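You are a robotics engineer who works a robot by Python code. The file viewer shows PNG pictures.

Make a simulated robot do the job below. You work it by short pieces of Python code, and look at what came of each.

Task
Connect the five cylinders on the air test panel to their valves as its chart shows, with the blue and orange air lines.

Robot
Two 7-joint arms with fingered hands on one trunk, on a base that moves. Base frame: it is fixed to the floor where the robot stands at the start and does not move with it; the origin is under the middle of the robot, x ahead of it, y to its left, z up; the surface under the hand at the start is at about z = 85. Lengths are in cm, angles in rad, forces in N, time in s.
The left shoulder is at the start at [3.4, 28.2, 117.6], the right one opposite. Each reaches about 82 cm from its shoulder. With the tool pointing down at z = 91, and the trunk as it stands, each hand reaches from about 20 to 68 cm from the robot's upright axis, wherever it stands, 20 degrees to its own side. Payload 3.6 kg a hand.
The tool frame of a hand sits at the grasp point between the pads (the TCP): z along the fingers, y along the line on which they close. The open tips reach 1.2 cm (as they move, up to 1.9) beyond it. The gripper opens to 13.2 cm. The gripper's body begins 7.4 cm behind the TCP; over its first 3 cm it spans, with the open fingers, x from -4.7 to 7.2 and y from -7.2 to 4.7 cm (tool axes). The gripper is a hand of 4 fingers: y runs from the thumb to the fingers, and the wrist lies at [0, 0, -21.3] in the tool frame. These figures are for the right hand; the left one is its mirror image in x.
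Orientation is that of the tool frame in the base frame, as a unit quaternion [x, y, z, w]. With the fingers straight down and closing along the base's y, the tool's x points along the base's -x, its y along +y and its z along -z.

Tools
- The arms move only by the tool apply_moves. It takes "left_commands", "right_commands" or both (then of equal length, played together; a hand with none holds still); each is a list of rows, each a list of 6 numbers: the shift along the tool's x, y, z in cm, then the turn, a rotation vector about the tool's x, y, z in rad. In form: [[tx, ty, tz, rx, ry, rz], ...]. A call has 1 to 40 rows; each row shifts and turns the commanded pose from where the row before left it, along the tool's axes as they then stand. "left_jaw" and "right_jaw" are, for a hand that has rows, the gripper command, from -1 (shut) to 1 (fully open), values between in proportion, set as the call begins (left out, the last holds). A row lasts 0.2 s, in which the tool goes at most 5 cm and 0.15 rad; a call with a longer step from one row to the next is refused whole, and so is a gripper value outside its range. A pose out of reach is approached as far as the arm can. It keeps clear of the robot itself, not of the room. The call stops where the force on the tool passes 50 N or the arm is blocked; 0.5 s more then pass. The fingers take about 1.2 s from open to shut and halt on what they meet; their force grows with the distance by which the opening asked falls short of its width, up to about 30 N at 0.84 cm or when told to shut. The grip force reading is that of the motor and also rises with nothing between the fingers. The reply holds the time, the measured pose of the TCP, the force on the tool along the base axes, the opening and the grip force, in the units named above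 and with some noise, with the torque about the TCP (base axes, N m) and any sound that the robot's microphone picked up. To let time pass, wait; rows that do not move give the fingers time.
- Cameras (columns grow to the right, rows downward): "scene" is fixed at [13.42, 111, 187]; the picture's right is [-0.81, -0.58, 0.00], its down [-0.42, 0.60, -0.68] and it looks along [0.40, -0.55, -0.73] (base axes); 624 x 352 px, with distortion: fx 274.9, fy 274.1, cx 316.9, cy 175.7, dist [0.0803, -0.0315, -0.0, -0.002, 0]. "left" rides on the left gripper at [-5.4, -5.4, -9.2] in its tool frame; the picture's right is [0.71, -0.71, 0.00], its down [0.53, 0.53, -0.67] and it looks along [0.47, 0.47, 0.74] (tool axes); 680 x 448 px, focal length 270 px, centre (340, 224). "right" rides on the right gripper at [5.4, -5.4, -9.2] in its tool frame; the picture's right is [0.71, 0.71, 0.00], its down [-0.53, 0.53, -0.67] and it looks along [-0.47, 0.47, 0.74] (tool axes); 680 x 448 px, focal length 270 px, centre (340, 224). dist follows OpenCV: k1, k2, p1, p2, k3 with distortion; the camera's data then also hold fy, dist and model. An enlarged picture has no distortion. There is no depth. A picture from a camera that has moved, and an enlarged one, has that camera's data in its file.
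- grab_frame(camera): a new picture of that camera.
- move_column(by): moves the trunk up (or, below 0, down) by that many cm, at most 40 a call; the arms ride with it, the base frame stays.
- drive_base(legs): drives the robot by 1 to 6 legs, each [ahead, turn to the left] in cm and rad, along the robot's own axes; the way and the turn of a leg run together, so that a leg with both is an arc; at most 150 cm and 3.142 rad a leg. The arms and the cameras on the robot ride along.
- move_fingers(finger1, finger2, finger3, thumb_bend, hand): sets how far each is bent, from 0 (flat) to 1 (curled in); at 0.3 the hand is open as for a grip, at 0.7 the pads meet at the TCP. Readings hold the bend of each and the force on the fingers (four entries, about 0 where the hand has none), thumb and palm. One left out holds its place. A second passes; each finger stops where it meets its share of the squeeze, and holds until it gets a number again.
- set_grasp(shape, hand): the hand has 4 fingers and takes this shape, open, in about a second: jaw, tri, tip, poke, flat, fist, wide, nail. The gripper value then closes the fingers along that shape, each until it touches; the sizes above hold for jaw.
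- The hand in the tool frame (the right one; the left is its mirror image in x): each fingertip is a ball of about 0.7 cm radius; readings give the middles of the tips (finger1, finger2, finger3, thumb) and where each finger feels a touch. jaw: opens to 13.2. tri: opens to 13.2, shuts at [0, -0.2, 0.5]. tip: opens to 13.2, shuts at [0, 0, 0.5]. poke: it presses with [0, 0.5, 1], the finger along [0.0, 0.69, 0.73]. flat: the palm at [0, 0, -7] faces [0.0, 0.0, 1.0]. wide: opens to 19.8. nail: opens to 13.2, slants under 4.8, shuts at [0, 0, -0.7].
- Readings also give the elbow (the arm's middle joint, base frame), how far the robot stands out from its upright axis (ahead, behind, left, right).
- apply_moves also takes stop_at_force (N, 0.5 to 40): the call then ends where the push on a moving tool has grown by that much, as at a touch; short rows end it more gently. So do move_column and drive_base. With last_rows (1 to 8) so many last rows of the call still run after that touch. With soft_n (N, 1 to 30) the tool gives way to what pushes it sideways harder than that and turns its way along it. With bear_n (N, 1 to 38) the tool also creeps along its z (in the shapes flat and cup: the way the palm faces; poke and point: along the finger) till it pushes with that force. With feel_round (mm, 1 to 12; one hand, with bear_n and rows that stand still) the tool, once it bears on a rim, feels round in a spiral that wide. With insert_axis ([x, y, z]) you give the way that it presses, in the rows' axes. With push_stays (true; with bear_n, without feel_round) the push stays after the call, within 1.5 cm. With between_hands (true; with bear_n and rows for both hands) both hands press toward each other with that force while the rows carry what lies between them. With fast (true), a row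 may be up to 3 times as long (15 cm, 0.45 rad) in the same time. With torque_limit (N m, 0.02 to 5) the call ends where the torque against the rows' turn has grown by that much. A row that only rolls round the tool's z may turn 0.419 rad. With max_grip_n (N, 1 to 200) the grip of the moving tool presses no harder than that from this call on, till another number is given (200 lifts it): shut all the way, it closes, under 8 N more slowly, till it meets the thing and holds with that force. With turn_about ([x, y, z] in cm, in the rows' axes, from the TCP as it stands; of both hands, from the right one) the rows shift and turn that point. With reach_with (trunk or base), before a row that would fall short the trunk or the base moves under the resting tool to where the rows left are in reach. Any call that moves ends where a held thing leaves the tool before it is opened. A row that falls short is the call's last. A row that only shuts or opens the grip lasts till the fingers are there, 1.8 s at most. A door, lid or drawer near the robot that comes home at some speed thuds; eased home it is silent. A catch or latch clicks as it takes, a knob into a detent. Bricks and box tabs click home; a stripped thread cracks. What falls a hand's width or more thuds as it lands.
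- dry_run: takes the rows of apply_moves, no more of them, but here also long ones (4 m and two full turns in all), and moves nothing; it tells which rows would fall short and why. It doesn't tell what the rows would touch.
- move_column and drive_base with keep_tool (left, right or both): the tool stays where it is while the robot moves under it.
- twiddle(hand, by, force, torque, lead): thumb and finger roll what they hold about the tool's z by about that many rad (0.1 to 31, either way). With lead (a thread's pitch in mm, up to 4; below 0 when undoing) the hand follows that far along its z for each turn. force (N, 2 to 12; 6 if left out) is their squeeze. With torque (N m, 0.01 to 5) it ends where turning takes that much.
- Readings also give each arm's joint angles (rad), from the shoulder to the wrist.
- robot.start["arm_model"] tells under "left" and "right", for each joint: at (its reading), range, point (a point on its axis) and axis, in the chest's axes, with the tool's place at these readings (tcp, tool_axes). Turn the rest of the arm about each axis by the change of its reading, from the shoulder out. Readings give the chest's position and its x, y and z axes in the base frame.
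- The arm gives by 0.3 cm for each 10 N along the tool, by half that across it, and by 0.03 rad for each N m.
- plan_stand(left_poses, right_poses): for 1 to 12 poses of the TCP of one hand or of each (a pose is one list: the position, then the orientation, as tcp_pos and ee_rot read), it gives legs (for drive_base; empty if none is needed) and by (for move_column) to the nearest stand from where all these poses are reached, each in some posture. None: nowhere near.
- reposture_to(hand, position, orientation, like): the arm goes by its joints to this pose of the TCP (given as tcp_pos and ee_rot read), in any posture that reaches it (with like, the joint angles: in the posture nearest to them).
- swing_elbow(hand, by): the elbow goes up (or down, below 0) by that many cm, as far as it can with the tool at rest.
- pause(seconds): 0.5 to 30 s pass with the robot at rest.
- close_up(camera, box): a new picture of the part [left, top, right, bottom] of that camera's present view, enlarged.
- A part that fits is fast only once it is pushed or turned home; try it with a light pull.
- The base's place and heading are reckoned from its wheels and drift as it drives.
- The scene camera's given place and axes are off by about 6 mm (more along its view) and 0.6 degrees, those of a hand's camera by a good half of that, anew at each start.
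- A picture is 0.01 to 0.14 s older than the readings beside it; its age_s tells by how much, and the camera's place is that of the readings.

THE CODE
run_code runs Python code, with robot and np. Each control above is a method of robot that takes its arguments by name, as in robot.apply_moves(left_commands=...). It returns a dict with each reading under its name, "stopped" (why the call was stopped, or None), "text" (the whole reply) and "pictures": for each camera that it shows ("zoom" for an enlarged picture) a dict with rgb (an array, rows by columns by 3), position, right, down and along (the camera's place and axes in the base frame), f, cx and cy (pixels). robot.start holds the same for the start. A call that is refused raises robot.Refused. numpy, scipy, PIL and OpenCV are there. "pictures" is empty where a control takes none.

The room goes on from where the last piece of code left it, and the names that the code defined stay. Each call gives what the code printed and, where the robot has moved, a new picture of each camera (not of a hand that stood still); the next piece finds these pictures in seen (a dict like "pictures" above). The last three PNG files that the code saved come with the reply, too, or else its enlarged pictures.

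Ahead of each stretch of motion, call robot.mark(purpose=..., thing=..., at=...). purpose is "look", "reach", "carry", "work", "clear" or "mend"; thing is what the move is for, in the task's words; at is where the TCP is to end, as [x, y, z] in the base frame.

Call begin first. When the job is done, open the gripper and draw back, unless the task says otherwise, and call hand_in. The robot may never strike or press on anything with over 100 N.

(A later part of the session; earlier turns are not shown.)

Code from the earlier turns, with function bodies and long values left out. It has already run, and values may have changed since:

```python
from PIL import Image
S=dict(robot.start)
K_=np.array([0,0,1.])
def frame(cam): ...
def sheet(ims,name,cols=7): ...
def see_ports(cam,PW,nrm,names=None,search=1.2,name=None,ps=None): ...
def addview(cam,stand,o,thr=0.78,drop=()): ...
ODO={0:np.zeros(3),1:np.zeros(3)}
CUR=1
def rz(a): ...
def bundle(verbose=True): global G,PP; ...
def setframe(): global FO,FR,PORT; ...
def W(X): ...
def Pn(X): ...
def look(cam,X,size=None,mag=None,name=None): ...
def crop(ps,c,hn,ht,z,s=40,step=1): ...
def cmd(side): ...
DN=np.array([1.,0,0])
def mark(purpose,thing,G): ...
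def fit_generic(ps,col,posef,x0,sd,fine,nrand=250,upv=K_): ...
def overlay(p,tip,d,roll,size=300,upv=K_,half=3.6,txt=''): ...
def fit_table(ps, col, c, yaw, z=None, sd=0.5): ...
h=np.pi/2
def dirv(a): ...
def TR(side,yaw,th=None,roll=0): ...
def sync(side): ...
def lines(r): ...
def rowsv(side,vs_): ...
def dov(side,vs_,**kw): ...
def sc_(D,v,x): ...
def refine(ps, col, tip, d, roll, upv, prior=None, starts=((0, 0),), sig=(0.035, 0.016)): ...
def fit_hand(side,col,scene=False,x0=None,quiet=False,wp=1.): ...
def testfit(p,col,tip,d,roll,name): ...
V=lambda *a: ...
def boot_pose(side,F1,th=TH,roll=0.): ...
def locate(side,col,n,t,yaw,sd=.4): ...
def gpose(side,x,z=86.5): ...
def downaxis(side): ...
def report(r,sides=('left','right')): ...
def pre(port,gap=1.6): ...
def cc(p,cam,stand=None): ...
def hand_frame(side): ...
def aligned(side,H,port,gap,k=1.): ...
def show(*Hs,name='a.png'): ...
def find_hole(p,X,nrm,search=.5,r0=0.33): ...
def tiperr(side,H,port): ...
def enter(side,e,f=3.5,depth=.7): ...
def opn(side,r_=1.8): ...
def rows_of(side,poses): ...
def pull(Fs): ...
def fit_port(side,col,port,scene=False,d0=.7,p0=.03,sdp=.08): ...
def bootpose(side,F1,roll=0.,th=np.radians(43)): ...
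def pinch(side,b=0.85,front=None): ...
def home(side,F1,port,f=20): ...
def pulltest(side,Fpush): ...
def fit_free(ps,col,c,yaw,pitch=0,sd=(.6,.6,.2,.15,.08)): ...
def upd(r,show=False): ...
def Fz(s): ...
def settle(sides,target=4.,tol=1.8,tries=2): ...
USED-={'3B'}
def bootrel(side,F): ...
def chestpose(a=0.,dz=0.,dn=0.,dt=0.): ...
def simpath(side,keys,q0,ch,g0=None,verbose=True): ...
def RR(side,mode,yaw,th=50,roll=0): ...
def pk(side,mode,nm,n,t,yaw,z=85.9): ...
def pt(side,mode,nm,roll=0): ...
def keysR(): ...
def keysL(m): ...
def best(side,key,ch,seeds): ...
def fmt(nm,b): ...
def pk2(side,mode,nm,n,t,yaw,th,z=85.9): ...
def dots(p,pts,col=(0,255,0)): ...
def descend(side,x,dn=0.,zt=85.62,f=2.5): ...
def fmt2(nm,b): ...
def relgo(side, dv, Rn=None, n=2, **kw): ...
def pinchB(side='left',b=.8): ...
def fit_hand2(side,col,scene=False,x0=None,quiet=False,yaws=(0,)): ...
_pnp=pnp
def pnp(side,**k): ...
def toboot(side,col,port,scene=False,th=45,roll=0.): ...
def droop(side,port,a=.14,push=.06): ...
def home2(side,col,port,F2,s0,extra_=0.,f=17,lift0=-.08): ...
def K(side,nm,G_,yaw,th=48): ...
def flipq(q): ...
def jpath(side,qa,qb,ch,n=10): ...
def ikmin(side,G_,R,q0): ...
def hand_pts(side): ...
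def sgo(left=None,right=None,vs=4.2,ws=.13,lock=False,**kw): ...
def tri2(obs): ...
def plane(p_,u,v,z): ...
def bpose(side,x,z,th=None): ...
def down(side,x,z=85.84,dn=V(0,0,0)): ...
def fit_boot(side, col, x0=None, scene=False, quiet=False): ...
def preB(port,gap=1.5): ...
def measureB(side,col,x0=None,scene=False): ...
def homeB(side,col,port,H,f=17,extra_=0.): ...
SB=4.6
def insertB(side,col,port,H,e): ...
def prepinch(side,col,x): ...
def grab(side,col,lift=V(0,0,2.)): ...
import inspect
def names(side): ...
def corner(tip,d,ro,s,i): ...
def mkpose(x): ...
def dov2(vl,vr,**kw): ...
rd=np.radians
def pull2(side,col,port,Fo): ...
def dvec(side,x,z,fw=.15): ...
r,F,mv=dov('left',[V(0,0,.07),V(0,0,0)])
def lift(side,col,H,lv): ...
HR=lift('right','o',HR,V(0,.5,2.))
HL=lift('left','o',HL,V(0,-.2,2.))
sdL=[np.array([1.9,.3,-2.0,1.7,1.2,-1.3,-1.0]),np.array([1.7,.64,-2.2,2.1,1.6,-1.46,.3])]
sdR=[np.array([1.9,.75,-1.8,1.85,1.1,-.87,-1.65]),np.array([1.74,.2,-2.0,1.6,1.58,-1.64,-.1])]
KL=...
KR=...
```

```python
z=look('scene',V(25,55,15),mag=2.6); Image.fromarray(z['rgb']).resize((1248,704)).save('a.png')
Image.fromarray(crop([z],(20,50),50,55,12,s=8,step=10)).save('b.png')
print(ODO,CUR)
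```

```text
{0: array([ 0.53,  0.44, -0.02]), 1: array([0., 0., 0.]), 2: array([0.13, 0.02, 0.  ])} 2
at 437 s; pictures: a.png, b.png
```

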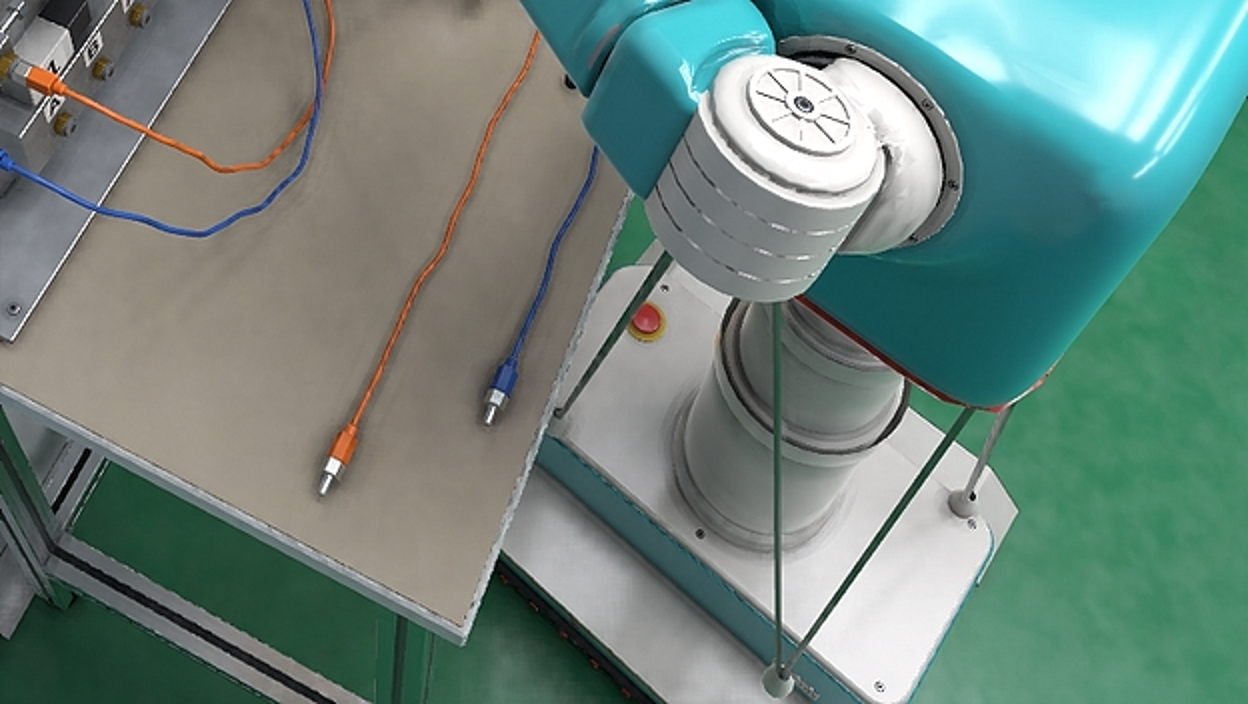

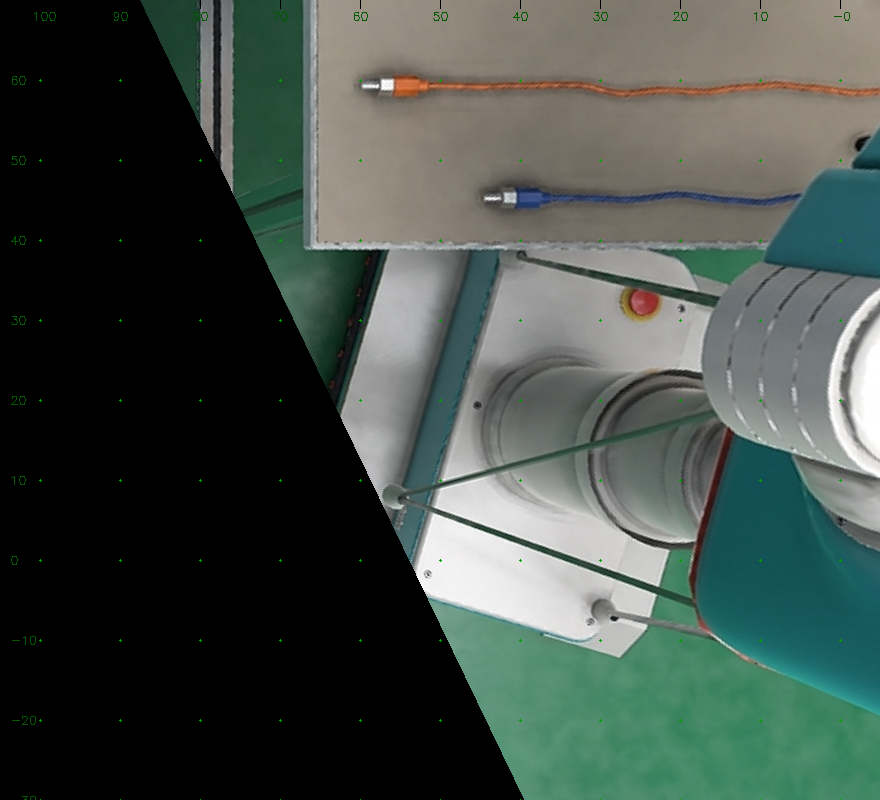

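```python
wl=[(V(52.8,35,93),TR('left',1.6,rd(45))),(V(52.5,34.5,100),TR('left',1.15,rd(44))),(V(54,36,104),TR('left',.65,rd(44)))]
wr=[(V(54,-13,93.5),TR('right',-1.55)),(V(48.5,-9.5,102),TR('right',-1.4,rd(46))),(V(42,-4,108),TR('right',-1.15,rd(44)))]
ch=chestpose()
simpath('left',[('w',)+w for w in wl],S['left_joint angles'],ch); simpath('right',[('w',)+w for w in wr],S['right_joint angles'],ch)
mark('carry','orange air line to valve 2 B and PROBE IN',wl[-1][0])
r=sgo(wl,wr,vs=3.2,ws=.11,lock=True)
if r:
    report(r); z=look('scene',V(55,20,92),mag=3); Image.fromarray(z['rgb']).resize((1248,704)).save('c.png')
```

```text
w     err 0.0 worst 0.0 mg 0.05 j6 [1.68, 0.04, -1.69, 1.18, 1.88, -1.95, 0.17] elb [ 54.  47. 119.]
  w     err 0.0 worst 0.0 mg 0.14 j6 [1.96, 0.11, -1.71, 1.49, 1.89, -1.86, -0.07] elb [ 53.  46. 128.]
  w     err 0.0 worst 0.0 mg 0.29 j6 [2.13, 0.27, -1.72, 1.86, 1.72, -1.72, -0.33] elb [ 52.  50. 134.]
  w     err 0.0 worst 0.0 mg 0.27 j6 [1.42, 1.01, -1.67, 1.77, 0.96, -1.74, -0.75] elb [ 33. -13. 120.]
  w     err 0.0 worst 0.0 mg 0.20 j6 [1.63, 1.22, -1.67, 2.18, 1.09, -1.81, -0.75] elb [ 28. -15. 127.]
  w     err 3.5 worst 3.5 mg 0.02 j4 [1.78, 1.39, -1.56, 2.49, 1.26, -1.85, -0.78] elb [ 23. -15. 131.]
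NOT MOVED 12 right hand would fall short: row 12 (row 12: joint 3, 4 at its end (1 is at the shoulder); short by 1.1 cm and 0.035 rad; another posture of the arm reaches the last pose; with reach_with the robot looks for a place from which the rows are in reach)
left fingertips at the last pose, as now bent (base frame): [[47.1, 44.9, 103.8], [46.4, 42.9, 108.2], [48.3, 43.7, 103.8], [49.7, 46.3, 106.6]]
right fingertips at the last pose, as now bent (base frame): [[40.9, 2.3, 107.9], [40.7, 4.3, 112.3], [42.3, 3.2, 107.9], [43.2, 0.4, 110.7]]
at 437 s; pictures: scene
```

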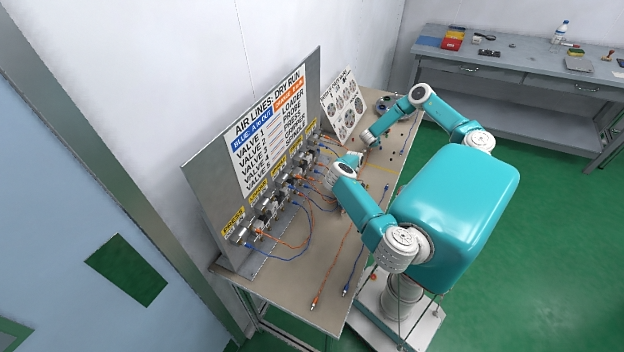

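```python
wr=[(V(54,-13,93.5),TR('right',-1.55)),(V(50,-9.5,102),TR('right',-1.42,rd(45))),(V(45.5,-4.5,107),TR('right',-1.25,rd(42)))]
simpath('right',[('w',)+w for w in wr],S['right_joint angles'],ch)
mark('carry','orange air line to valve 2 B and PROBE IN',wl[-1][0])
r=sgo(wl,wr,vs=3.2,ws=.11,lock=True)
if r:
    report(r); z=look('scene',V(55,20,92),mag=3); Image.fromarray(z['rgb']).resize((1248,704)).save('c.png')
```

```text
w     err 0.0 worst 0.0 mg 0.27 j6 [1.42, 1.01, -1.67, 1.77, 0.96, -1.74, -0.75] elb [ 33. -13. 120.]
  w     err 0.0 worst 0.0 mg 0.22 j6 [1.63, 1.19, -1.67, 2.11, 1.12, -1.79, -0.77] elb [ 29. -14. 127.]
  w     err 0.0 worst 0.0 mg 0.13 j4 [1.79, 1.29, -1.62, 2.39, 1.28, -1.81, -0.77] elb [ 26. -14. 131.]
  >> left joints allow a turn about the tool's z of: [2.618, -2.618] | right joints allow a turn about the tool's z of: [3.665, -2.269]
left G [ 53.92  36.21 103.78] err [-0.08  0.21 -0.22] rot [0.004, 0.008, 0.003] F [ 0.27 -0.24 -0.4 ] q [2.173, 0.265, -1.747, 1.857, 1.752, -1.674, -0.342] ff [6.9, 0.0, 6.1, 0.1, 0.0, 0.0] bend [0.68, 1.0, 0.7, 0.5]
right G [ 45.2   -4.55 107.02] err [-0.3  -0.05  0.02] rot [-0.001, -0.002, -0.005] F [0.02 0.1  0.  ] q [2.159, 1.239, -2.042, 2.388, 1.346, -1.581, -0.71] ff [5.5, 0.1, 5.7, 0.1, 0.1, 0.0] bend [0.69, 1.0, 0.69, 0.5]
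left [ 53.91  36.08 103.88] F [ 0.27 -0.24 -0.4 ] [6.9, 0.0, 6.1, 0.1, 0.0, 0.0] [[-0.89, -0.04, 0.6], [-0.02, -1.59, -3.92], [0.82, -0.06, 0.48], [0.01, -3.93, 0.5]] [[-0.7, -0.27, 0.92], None, [0.63, -0.16, 1.09], None]
right [ 45.45  -4.55 106.93] F [0.02 0.1  0.  ] [5.5, 0.1, 5.7, 0.1, 0.1, 0.0] [[0.87, -0.02, 0.53], [-0.03, -1.69, -3.84], [-0.82, -0.02, 0.53], [-0.01, -3.95, 0.46]] [[0.56, -0.11, 1.03], None, [-0.63, -0.07, 1.01], None]
at 440 s; pictures: scene, right, left, c.png
```

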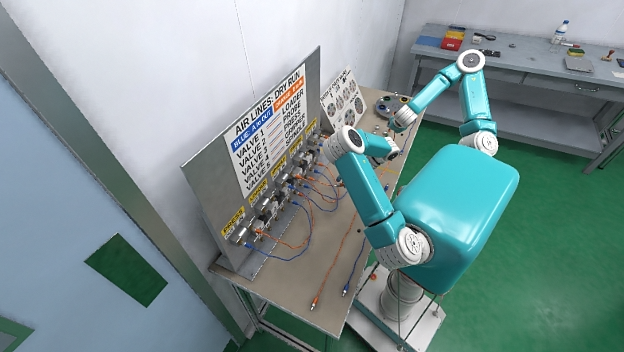

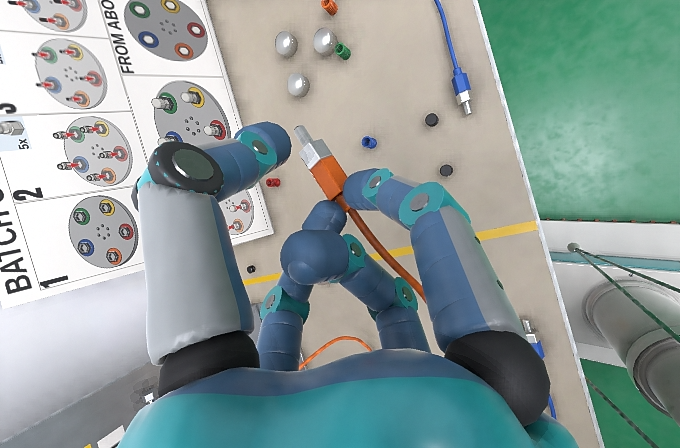

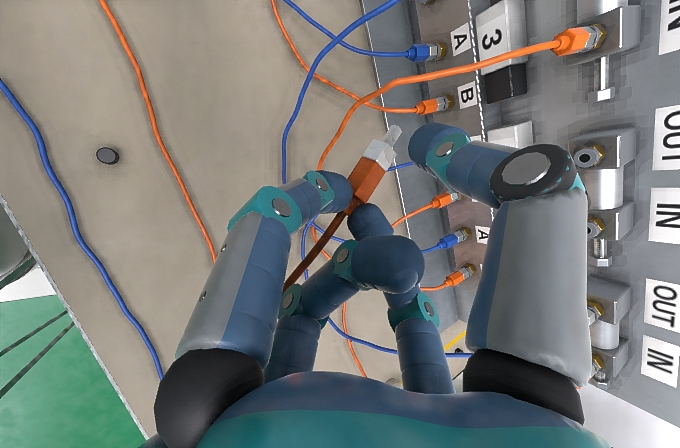

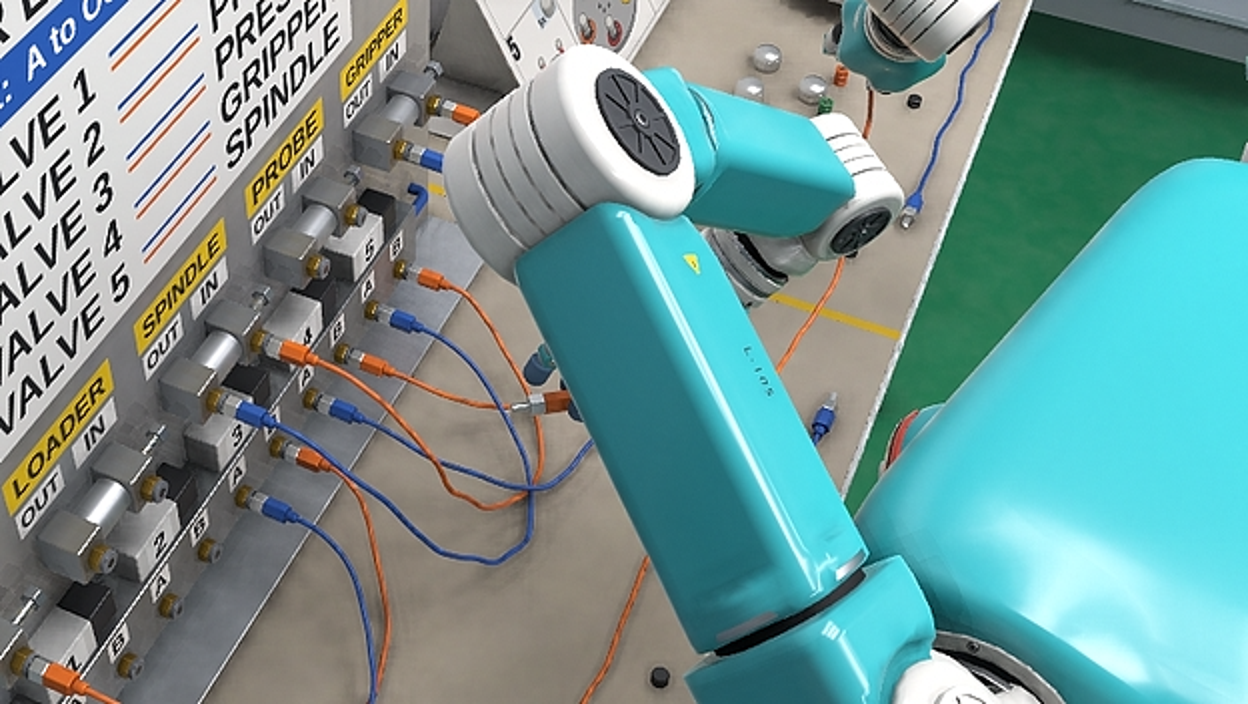

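```python
B0=V(16.9,40,0); gl_after=rz(.43)@(cmd('left')[0]-B0)+B0
mark('carry','orange air line to valve 2 B and PROBE IN',gl_after)
r=upd(robot.drive_base(legs=[[0,.43]])); print(r['stopped'],r['robot x, y, heading'],lines(r)[:200])
ODO[3]=ODO[2].copy(); CUR=3; setframe(); sync('left'); sync('right'); report(r)
free=[k for k in PORT if k not in USED]; print(free)
PW={k:W(v) for k,v in PORT.items()}
oL=see_ports('left',PW,FR@DN,names=free,search=.9,name='a.png'); print(oL)
oR=see_ports('right',PW,FR@DN,names=free,search=.9,name='b.png'); print(oR)
```

```text
None [10.85, 40.65, 0.3] 
left [ 52.37  50.06 103.94] F [-0.18  0.84  0.  ] [6.7, 0.1, 5.8, 0.1, 0.1, 0.0] [[-0.89, -0.04, 0.6], [-0.02, -1.59, -3.92], [0.82, -0.06, 0.48], [0.01, -3.93, 0.5]] [[-0.55, -0.06, 0.89], None, [0.68, -0.16, 1.1], None]
right [ 61.64   9.6  107.01] F [-1.06 -0.34 -0.6 ] [5.6, 0.1, 5.6, 0.1, 0.0, 0.0] [[0.87, -0.02, 0.53], [-0.03, -1.69, -3.84], [-0.82, -0.02, 0.53], [-0.01, -3.95, 0.46]] [[0.64, -0.13, 0.97], None, [-0.58, -0.07, 1.08], None]
['2B', '2A', '1B', '1A', 'PrI', 'PrO', 'LoI', 'LoO']
({'position': array([ 37.99,  56.88, 114.71]), 'right': array([0.84, 0.25, 0.49]), 'down': array([ 0.22, -0.97,  0.11]), 'along': array([ 0.5 ,  0.01, -0.87])}, {'2B': (array([ 0.43, -0.03]), 0.884232223033905), '2A': (array([ 0.4 , -0.17]), 0.22356057167053223), '1B': (array([ 0.48, -0.35]), 0.8926083445549011), '1A': (array([ 0.5 , -0.52]), 0.8119268417358398), 'PrO': (array([0.79, 0.76]), 0.11698426306247711), 'LoI': (array([ 0.95, -0.19]), 0.8722332715988159), 'LoO': (array([ 1.  , -0.47]), 0.8863312602043152)})
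({'position': array([ 53.92,  16.45, 117.81]), 'right': array([-0.85, -0.23, -0.48]), 'down': array([-0.33,  0.93,  0.14]), 'along': array([ 0.41,  0.28, -0.87])}, {'PrI': (array([-0.48,  0.56]), 0.20676776766777039), 'PrO': (array([-0.51,  0.75]), 0.038889478892087936)})
at 442 s; pictures: scene, right, left, a.png, b.png
```

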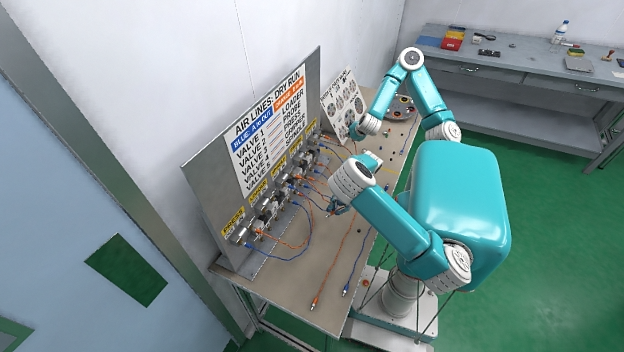

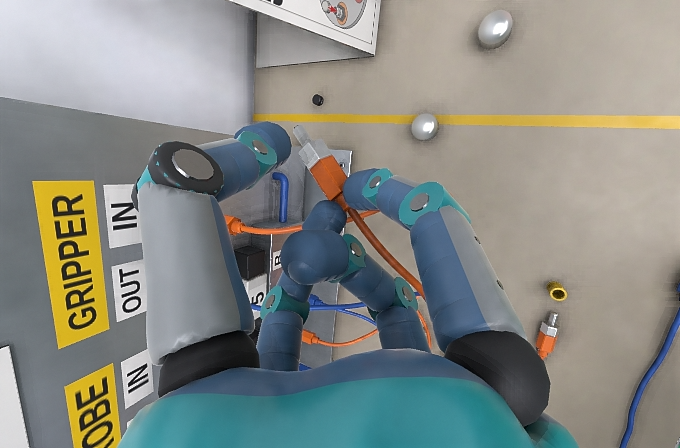

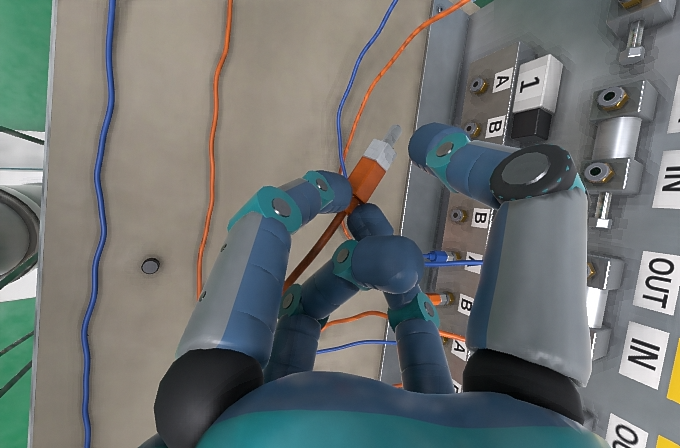

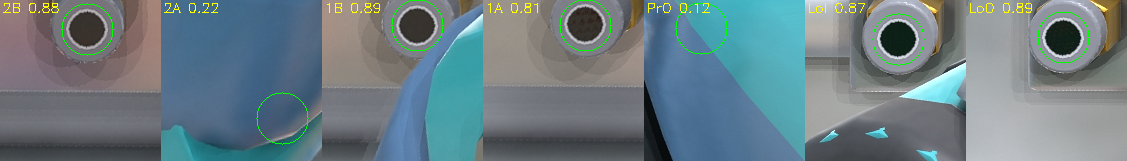

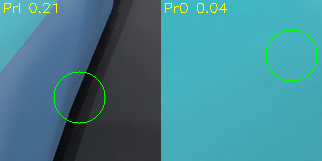

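```python
PORT0={k:v.copy() for k,v in PORT.items()}
addview('left',3,oL,thr=.55); bundle(); setframe(); sync('left'); sync('right')
print(ODO,max(np.linalg.norm(PORT[k]-PORT0[k]) for k in PORT)); print(cmd('left')[0],cmd('right')[0],Pn(np.r_[S['robot x, y, heading'][:2],0]))
PW={k:W(v) for k,v in PORT.items()}
o=see_ports('left',PW,FR@DN,names=['2B','1B','1A','LoI','LoO'],search=.6,name='a.png'); print(o[1])
p=cc(frame('right'),'right'); print(plane(p,557,292,87.0),plane(p,425,127,87.0))
p=cc(frame('left'),'left'); print(plane(p,150,266,86.0))
```

```text
scene 0 38 rms mm 0.14 noise [ 0. -0. -0.] [-0.0, -0.0, 0.0]
right 0 22 rms mm 0.14 noise [ 0.03  0.01 -0.02] [-0.0004, 0.0012, -0.0013]
right 1 13 rms mm 0.16 noise [ 0.01 -0.    0.02] [0.0003, -0.0006, -0.0004]
left 0 4 rms mm 0.07 noise [-0.01 -0.03 -0.01] [0.0008, -0.0004, 0.0009]
left 1 2 rms mm 0.02 noise [-0.    0.01  0.  ] [-0.0002, -0.0001, 0.0001]
left 1 6 rms mm 0.04 noise [ 0.   -0.   -0.02] [0.0002, 0.0001, 0.0001]
right 1 3 rms mm 0.07 noise [-0.03  0.   -0.  ] [0.0, -0.0004, 0.0]
right 1 2 rms mm 0.02 noise [0.02 0.01 0.  ] [-0.0002, -0.0002, 0.0005]
left 1 6 rms mm 0.06 noise [ 0.   -0.01  0.  ] [0.0, -0.0001, -0.0007]
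right 2 8 rms mm 0.09 noise [-0.03 -0.02  0.  ] [0.0001, 0.0, 0.0014]
left 2 5 rms mm 0.12 noise [ 0.02  0.03 -0.01] [-0.0003, 0.0008, -0.0003]
left 3 5 rms mm 0.14 noise [-0.02 -0.01  0.04] [-0.0005, -0.0005, -0.0004]
PP [70.61 30.89 92.06  0.15] 8.730355731731837 G [5.248, 14.195, 6.0, -6.377, 12.523, -0.006]
{'scene': [0.365, -0.632, -0.115, -0.001, -0.004, 0.003], 'left': [-0.343, -0.156, 0.293, -0.0, -0.006, -0.003], 'right': [-0.191, 0.085, -0.122, -0.004, -0.0, 0.003]}
{0: [0.541, 0.435, -0.019], 1: [0.0, 0.0, 0.0], 2: [0.132, 0.009, 0.001], 3: [0.021, -0.062, 0.003]}
{0: array([ 0.54,  0.43, -0.02]), 1: array([0., 0., 0.]), 2: array([0.13, 0.01, 0.  ]), 3: array([ 0.02, -0.06,  0.  ])} 0.013752410543118973
[ 52.22  50.06 103.94] [ 61.57   9.62 107.01] [16.93 38.06  0.  ]
{'2B': (array([ 0.41, -0.04]), 0.20038264989852905), '1B': (array([ 0.47, -0.37]), 0.22216475009918213), '1A': (array([ 0.49, -0.53]), 0.22949302196502686), 'LoI': (array([ 0.95, -0.19]), 0.888953447341919), 'LoO': (array([ 1.  , -0.47]), 0.7784333825111389)}
[48.23 17.73 87.  ] [62.92  3.17 87.  ]
[43.39 42.9  86.  ]
at 442 s; pictures: a.png
```

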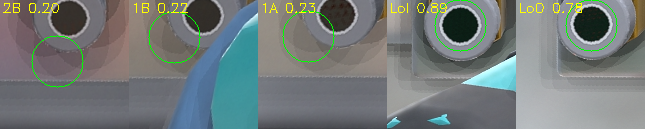

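```python
wl=[(V(56.5,53.5,103.5),TR('left',.55,rd(43),-.08)),(V(62.5,53,97),TR('left',.12,rd(42),-.18)),(preB('2B'),TR('left',0,rd(42),-.2))]
wr=[(V(62,18,109),TR('right',-.5,rd(41))),(V(64.5,25.5,107.5),TR('right',-.15,rd(40))),(preB('PrI'),TR('right',0,rd(39)))]
ch=chestpose()
simpath('left',[('w',)+w for w in wl],S['left_joint angles'],ch); simpath('right',[('w',)+w for w in wr],S['right_joint angles'],ch)
mark('carry','orange air line to valve 2 B and PROBE IN',preB('2B'))
r=sgo(wl,wr,vs=3.0,ws=.11,lock=True)
if r:
    report(r)
    HL=measureB('left','o',HL['x']); HR=measureB('right','o',HR['x']); show(HL,HR)
    z=look('scene',V(62,38,92),mag=3); Image.fromarray(z['rgb']).save('c.png')
```

```text
w     err 0.0 worst 0.0 mg 0.30 j4 [2.0, 0.58, -1.7, 2.21, 1.21, -1.57, -0.65] elb [ 45.  72. 133.]
  w     err 0.0 worst 0.0 mg 0.34 j4 [1.48, 0.77, -1.5, 2.17, 0.69, -1.35, -1.22] elb [ 44.  82. 120.]
  w     err 0.0 worst 0.0 mg 0.63 j4 [1.33, 0.67, -1.44, 1.88, 0.62, -1.12, -1.47] elb [ 45.  81. 114.]
  w     err 0.0 worst 0.0 mg 0.14 j4 [1.91, 1.14, -1.58, 2.38, 1.31, -1.71, -0.91] elb [ 50.  -3. 133.]
  w     err 0.0 worst 0.0 mg 0.22 j4 [1.82, 1.03, -1.52, 2.29, 1.17, -1.56, -1.17] elb [ 52.  -1. 131.]
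  w     err 0.0 worst 0.0 mg 0.34 j4 [1.66, 1.02, -1.46, 2.17, 1.05, -1.44, -1.41] elb [ 53.  -1. 127.]
  >> left joints allow a turn about the tool's z of: [2.443, -3.84] | right joints allow a turn about the tool's z of: [3.84, -2.094] | stopped in row 7 (left hand): the held thing left the tool; the commanded pose is now the measured one
STOPPED stopped in row 7 (left hand): the held thing left the tool; the commanded pose is now the measured one
left G [ 56.09  53.42 103.35] err [-0.11 -0.15 -0.12] rot [0.003, -0.0, -0.001] F [-0.38  0.16 -0.7 ] q [2.138, 0.532, -1.817, 2.19, 1.293, -1.449, -0.574] ff [0.0, 0.0, 0.1, 0.0, 0.1, 0.0] bend [0.71, 1.0, 0.73, 0.5]
right G [ 61.85  17.48 108.95] err [-0.04 -0.03  0.12] rot [-0.003, -0.002, -0.001] F [ 0.08 -0.11 -0.3 ] q [2.183, 1.121, -1.909, 2.379, 1.37, -1.51, -0.852] ff [5.4, 0.0, 5.5, 0.0, 0.0, 0.0] bend [0.69, 1.0, 0.69, 0.5]
left [ 56.23  53.5  103.39] F [-0.38  0.16 -0.7 ] [0.0, 0.0, 0.1, 0.0, 0.1, 0.0] [[-0.55, -0.06, 0.4], [-0.02, -1.59, -3.92], [0.25, 0.01, 0.25], [0.01, -3.93, 0.5]] None
right [ 61.98  17.58 108.83] F [ 0.08 -0.11 -0.3 ] [5.4, 0.0, 5.5, 0.0, 0.0, 0.0] [[0.87, -0.02, 0.53], [-0.03, -1.69, -3.84], [-0.82, -0.02, 0.53], [-0.01, -3.95, 0.46]] [[0.61, -0.05, 1.05], None, [-0.63, -0.04, 0.92], None]
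left pnp: no holes
left boot grip [0.583, -0.467, 0.427, 0.836, -0.015, 0.113] lat exp 0.15 sc 0.36 tip(f,l,u) [4.77 0.03 1.44] tip [ 60.23  56.18 104.52] d [0.78 0.53 0.33]
right pnp: no holes
right boot grip [-0.003, -0.398, 0.151, -0.031, 0.004, 0.004] lat exp -0.01 sc 0.92 tip(f,l,u) [4.54 0.02 0.29] tip [ 65.92  15.35 108.56] d [ 0.87 -0.49  0.03]
at 445 s; pictures: scene, right, left, a.png, c.png
```

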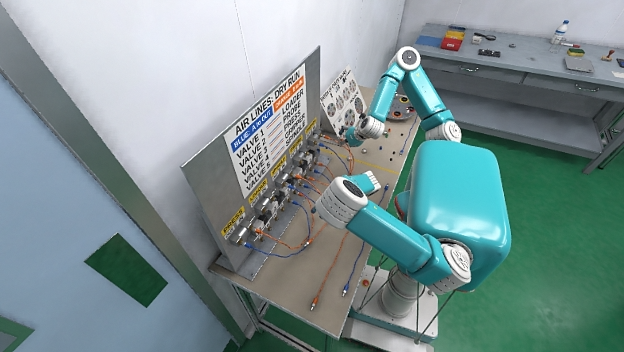

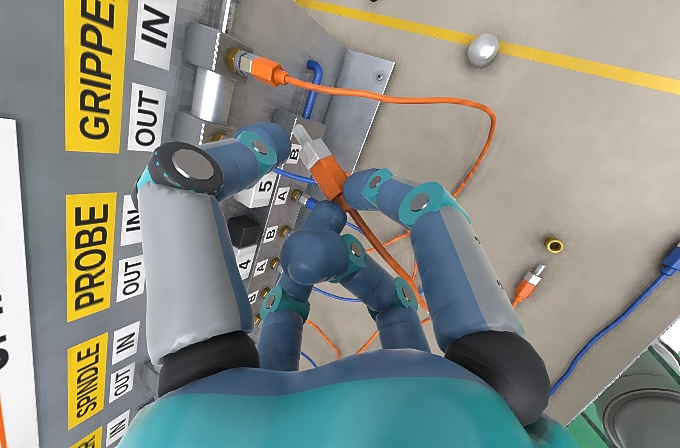

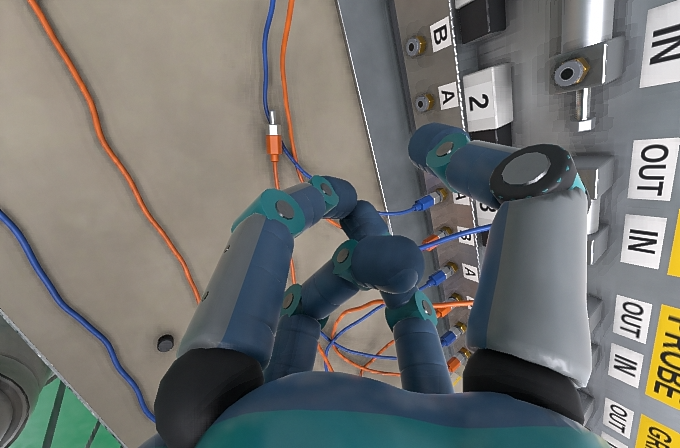

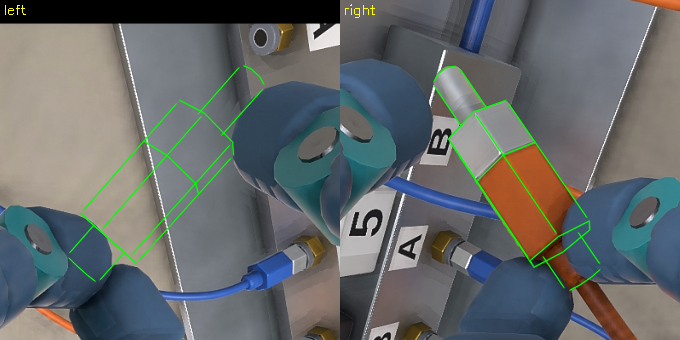

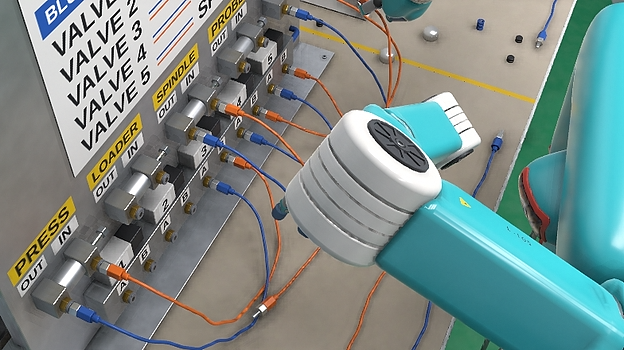

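```python
sync('left'); sync('right')
wr=[(V(64.5,25,107.5),TR('right',-.15,rd(40))),(preB('PrI'),TR('right',0,rd(39)))]
mark('carry','orange air line plug to PROBE IN',preB('PrI'))
r=sgo(None,wr,vs=2.6,ws=.09)
if r:
    HR=measureB('right','o',HR['x']); show(HR)
```

```text
>> right joints allow a turn about the tool's z of: [4.887, -2.094]
right G [ 68.45  27.03 104.81] err [-0.05 -0.18  0.08] rot [-0.003, -0.003, -0.003] F [ 0.4  -0.06 -0.4 ] q [2.028, 0.993, -1.899, 2.178, 1.121, -1.164, -1.25] ff [5.4, 0.1, 5.5, 0.1, 0.1, 0.0] bend [0.69, 1.0, 0.69, 0.5]
right pnp [('PrI', 0.84)] off [ 0.01 -0.07 -0.02] cost 0.3
right boot grip [0.01, -0.416, 0.167, -0.036, 0.003, 0.016] lat exp -0.02 sc 1.01 tip(f,l,u) [4.55 0.03 0.35] tip [ 73.02  26.95 104.49] d [1.   0.   0.01]
at 447 s; pictures: scene, right, a.png
```

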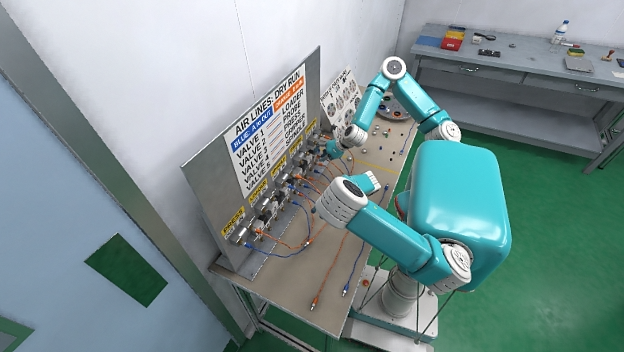

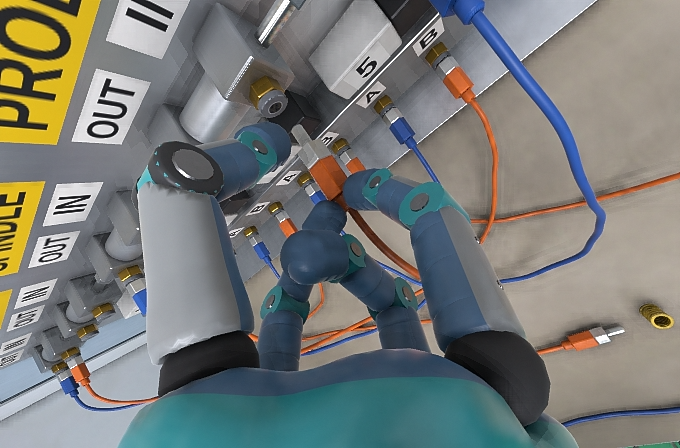

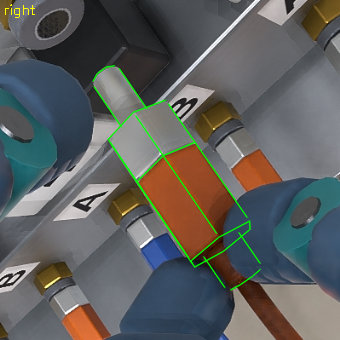

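```python
aR=aligned('right',HR,'PrI',.4,k=.8); aR=(aR[0]-V(0,0,.05),aR[1])
r=sgo(None,[aR],vs=1.2,ws=.05)
HR=measureB('right','o',HR['x']); HRs=measureB('right','o',HR['x'],scene=True); show(HR,HRs)
eR=tiperr('right',HR,'PrI'); eRs=tiperr('right',HRs,'PrI'); print(eR,eRs)
```

```text
>> right joints allow a turn about the tool's z of: [4.887, -1.92]
right G [ 69.67  27.5  104.8 ] err [ 0.12  0.22 -0.15] rot [-0.0, -0.001, -0.001] F [-0.27 -0.46  0.2 ] q [2.021, 0.981, -1.894, 2.122, 1.15, -1.141, -1.297] ff [5.4, 0.0, 5.4, 0.0, 0.0, 0.0] bend [0.69, 1.0, 0.69, 0.5]
right pnp [('PrI', 0.73)] off [0.18 0.   0.06] cost 1.4
right boot grip [0.01, -0.424, 0.162, -0.036, 0.008, 0.011] lat exp 0.00 sc 1.01 tip(f,l,u) [4.55 0.05 0.32] tip [ 74.23  27.4  104.46] d [ 1.    0.   -0.01]
right pnp [('PrI', 0.73)] off [0.18 0.   0.06] cost 1.4
right boot grip [-0.011, -0.377, 0.156, -0.04, 0.011, -0.015] lat exp 0.00 sc 1.62 tip(f,l,u) [4.53 0.04 0.34] tip [ 74.22  27.39 104.49] d [ 1.    0.01 -0.01]
[ 0.26 -0.18  0.12] [ 0.28 -0.17  0.1 ]
at 448 s; pictures: scene, right, a.png
```

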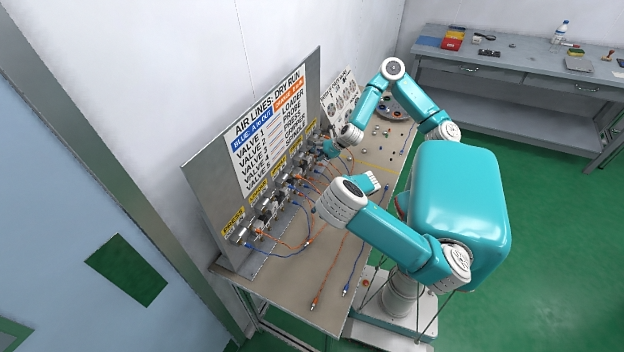

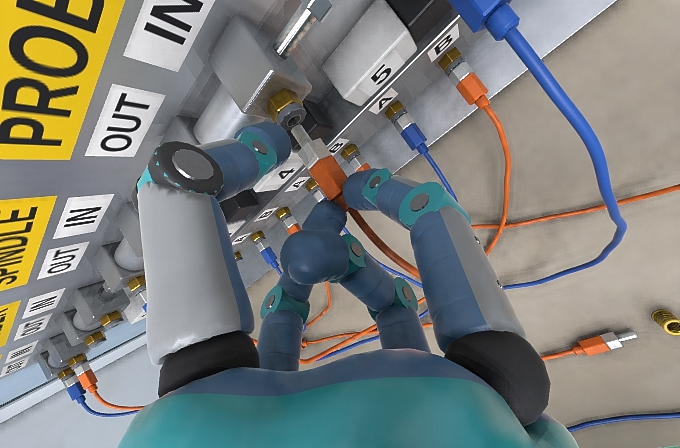

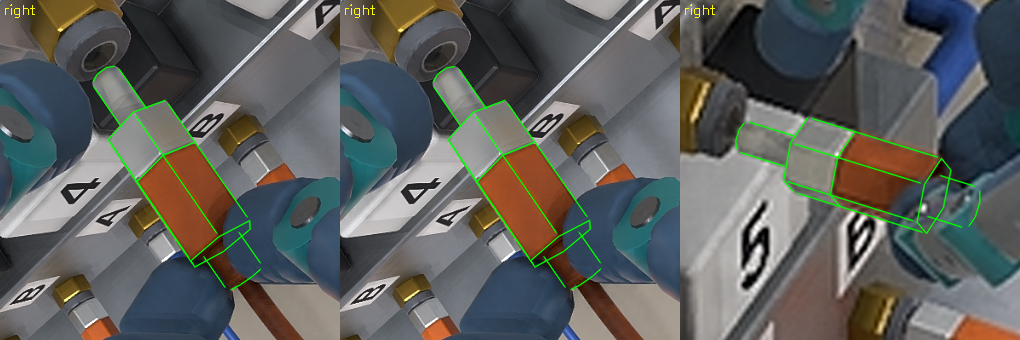

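```python
H2R=insertB('right','o','PrI',HR,V(.3,-.17,.12)); ims=[H2R]
if H2R['dep']>.2:
    r,FoR,F3=homeB('right','o','PrI',H2R,f=19,extra_=.05); ims.append(F3)
show(*ims)
```

```text
right moved [ 0.77 -0.17  0.15] F [ 0.13  0.18 -0.3 ] ff [5.5, 0.0, 5.7, 0.0, 0.0, 0.0] | stopped in row 5 (right hand): the force on the tool changed by as much as was asked; the commanded pose now lies on the row's line, as far along as t
  depth by travel 0.47 [[0.56, -0.15, 1.04], [-0.68, -0.09, 0.97]]
right pnp [('PrO', 0.82)] off [ 0.06 -0.03  0.  ] cost 0.2
right boot grip [-0.051, -0.341, 0.133, -0.011, 0.033, -0.033] lat exp 0.02 sc 0.93 tip(f,l,u) [4.51 0.12 0.27] tip [ 74.83  27.27 104.51] d [ 1.    0.03 -0.03]
tip rel. port [ 0.33  0.05 -0.07]
right moved [1.34 0.18 0.05] F [-10.38   0.25   0.9 ] ff [8.8, 0.1, 11.3, 0.0, 0.0, 0.0] | heard: snap
   [[0.58, -0.08, 0.92], [-0.66, -0.17, 0.8]] [[0.84, -0.01, 0.46], [-0.82, -0.02, 0.53]]
right pnp [('PrO', 0.87)] off [-0.1  -0.04 -0.08] cost 0.9
PrI depth 1.31 pitch 0.021 yaw -0.031 roll 0.07 off [-0.01  0.  ] sc 0.79 boot [-3.18  0.13 -0.09]
at 451 s; pictures: scene, right, a.png
```

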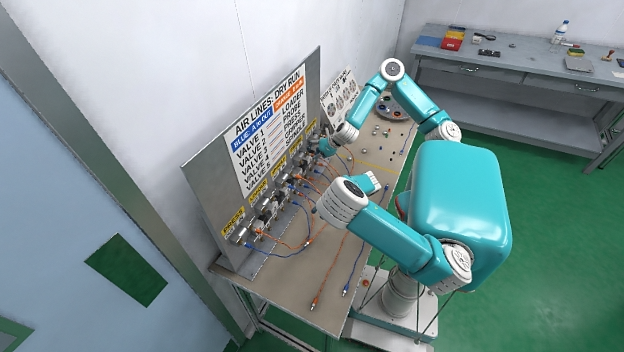

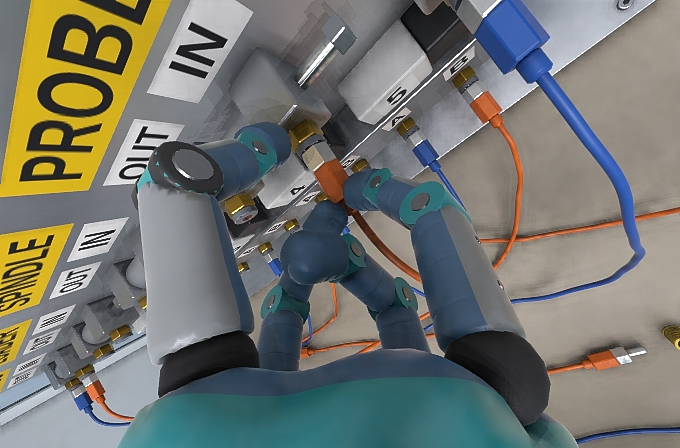

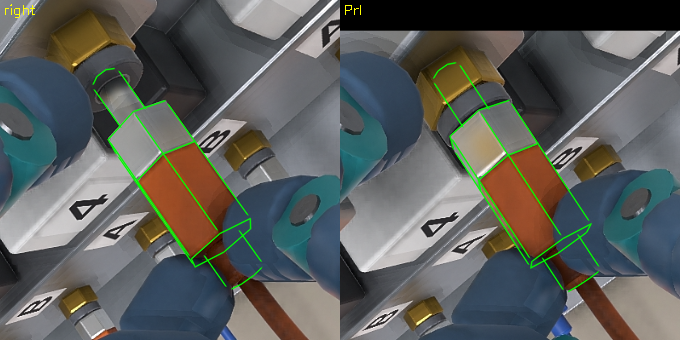

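```python
fp,F4=pull2('right','o','PrI',FoR); print(fp)
if F4['depth']>1.1:
    mark('clear','orange air line of valve 2, right plug',cmd('right')[0]); opn('right',1.45)
p=cc(frame('left'),'left'); c=plane(p,274,140,85.8); print(c)
pl_=look('left',c,10); zs=look('scene',c,mag=6)
x,sc,pose=fit_table([pl_,zs],'o',c[:2],1.6,sd=.5); print(x,sc)
sheet([F4['im'][0],overlay(pl_,*pose,size=340),overlay(zs,*pose,size=340)],'a.png')
Image.fromarray(zs['rgb']).resize((1248,704)).save('b.png')
Image.fromarray(crop([look('left',c,18)],c[:2],7,9,85.3,s=45,step=1)).save('c.png')
```

```text
right moved [-0.45 -0.13 -0.11] F [ 0.78 -0.47  2.37] ff [5.2, 0.0, 5.1, 0.0, 0.0, 0.0] | 
right pnp [('PrO', 0.88)] off [-0.11  0.06  0.01] cost 0.7
PrI depth 1.34 pitch 0.185 yaw -0.053 roll -0.03 off [-0.1   0.18] sc 0.76 boot [-3.07  0.13 -0.65]
0.778472020852421
[60.06 57.03 85.8 ]
[60.22 57.39  1.25] 0.8560743970321278
at 454 s; pictures: scene, right, a.png, b.png, c.png
```

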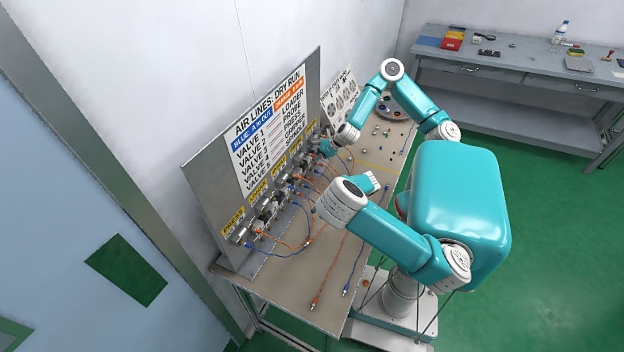

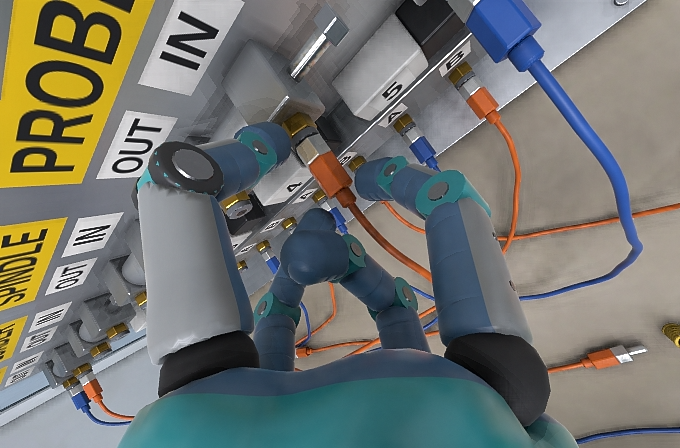

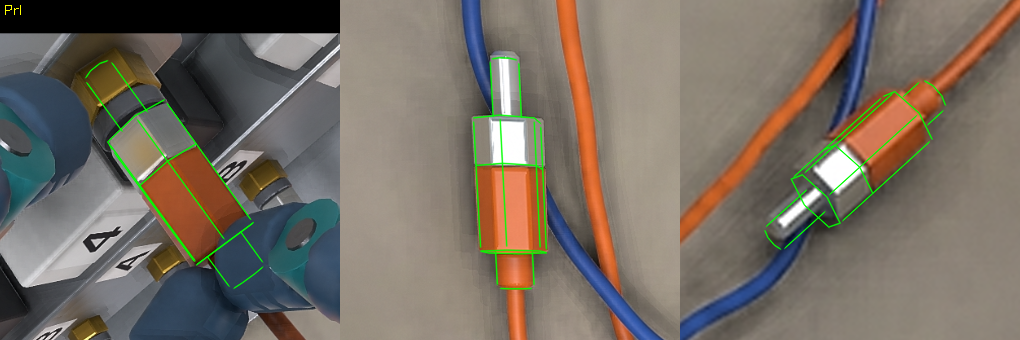

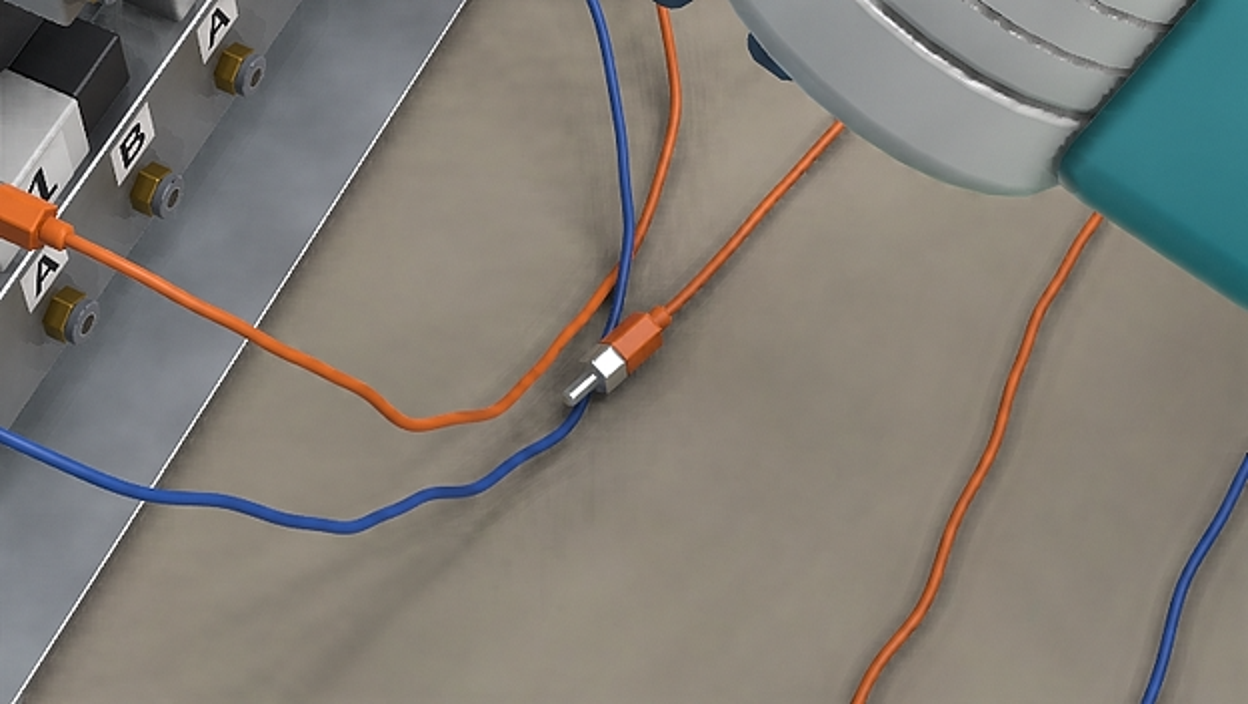

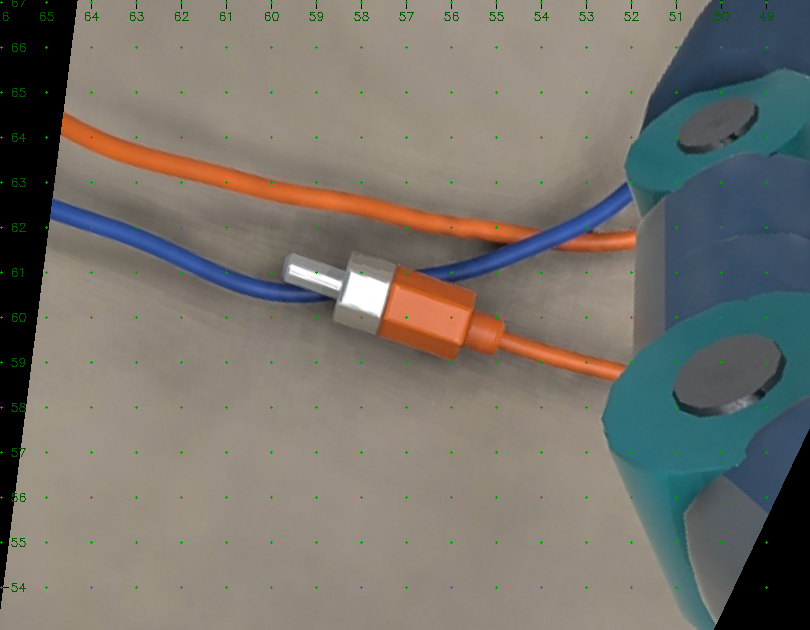

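```python
def fit_free(ps,col,x,z0=85.9,p0=.1):
    def posef(y):
        d=np.array([np.cos(y[3])*np.cos(y[4]),np.cos(y[3])*np.sin(y[4]),np.sin(y[3])]); return V(*y[:3])+2.27*d,d,y[5]
    y,sc=fit_generic(ps,col,posef,[x[0],x[1],z0,p0,x[2],0],[.2,.2,.2,.1,.08,.4],[.05,.05,.06,.04,.03,.12],nrand=900)
    (tip,d,ro),sc=refine(ps,col,*posef(y),K_,None,starts=((0,0),(.1,0),(-.1,0)))
    print('tip',tip,'d',d,'yaw %.2f roll %.2f'%(np.arctan2(d[1],d[0]),ro),'boot',tip-SB*d,'sc %.2f'%sc); return tip,d,ro,[overlay(q,tip,d,ro,size=340) for q in ps]
tip,d,ro,ims=fit_free([pl_,zs],'o',x); sheet(ims,'a.png')
```

```text
tip [60.77 59.6  86.28] d [0.27 0.95 0.14] yaw 1.29 roll 0.76 boot [59.53 55.22 85.63] sc 1.67
at 454 s; pictures: a.png
```

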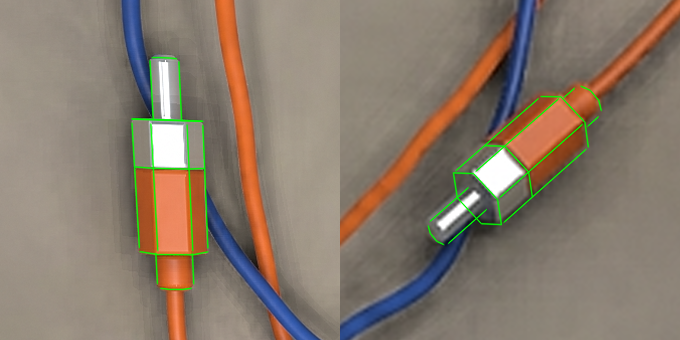

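```python
BL=V(59.53,55.22,85.63); yL=1.29
mark('mend','orange air line for valve 2, fallen left plug',BL+V(0,0,.25))
opn('left',1.35); sync('left')
wl=[(V(58.6,54.8,95),TR('left',1.1,rd(50))),(BL+V(-.05,0,1.4),TR('left',yL,rd(53)))]
r=sgo(wl,None,vs=3.4,ws=.12)
if r:
    report(r,('left',))
    pl_=look('left',BL+2.3*dirv(yL),7); zs=look('scene',BL+2.3*dirv(yL),mag=6)
    tip,d,ro,ims=fit_free([pl_,zs],'o',[60.15,57.4,1.29],85.95,.14); sheet(ims,'a.png')
```

```text
>> left joints allow a turn about the tool's z of: [1.745, -3.316]
left G [59.64 55.36 87.05] err [0.16 0.14 0.02] rot [-0.0, -0.0, 0.001] F [ 0.69  1.21 -0.8 ] q [1.768, 0.024, -2.054, 1.367, 1.511, -1.658, -0.337] ff [0.1, 0.0, 0.1, 0.0, 0.0, 0.1] bend [0.66, 1.0, 0.66, 0.5]
left [59.49 55.39 87.07] F [ 0.69  1.21 -0.8 ] [0.1, 0.0, 0.1, 0.0, 0.0, 0.1] [[-1.25, 0.04, 0.45], [-0.02, -1.59, -3.92], [1.22, -0.12, 0.45], [0.01, -3.93, 0.5]] None
tip [60.7  59.71 86.34] d [0.27 0.95 0.12] yaw 1.29 roll -0.31 boot [59.45 55.32 85.78] sc 1.32
at 457 s; pictures: scene, left, a.png
```

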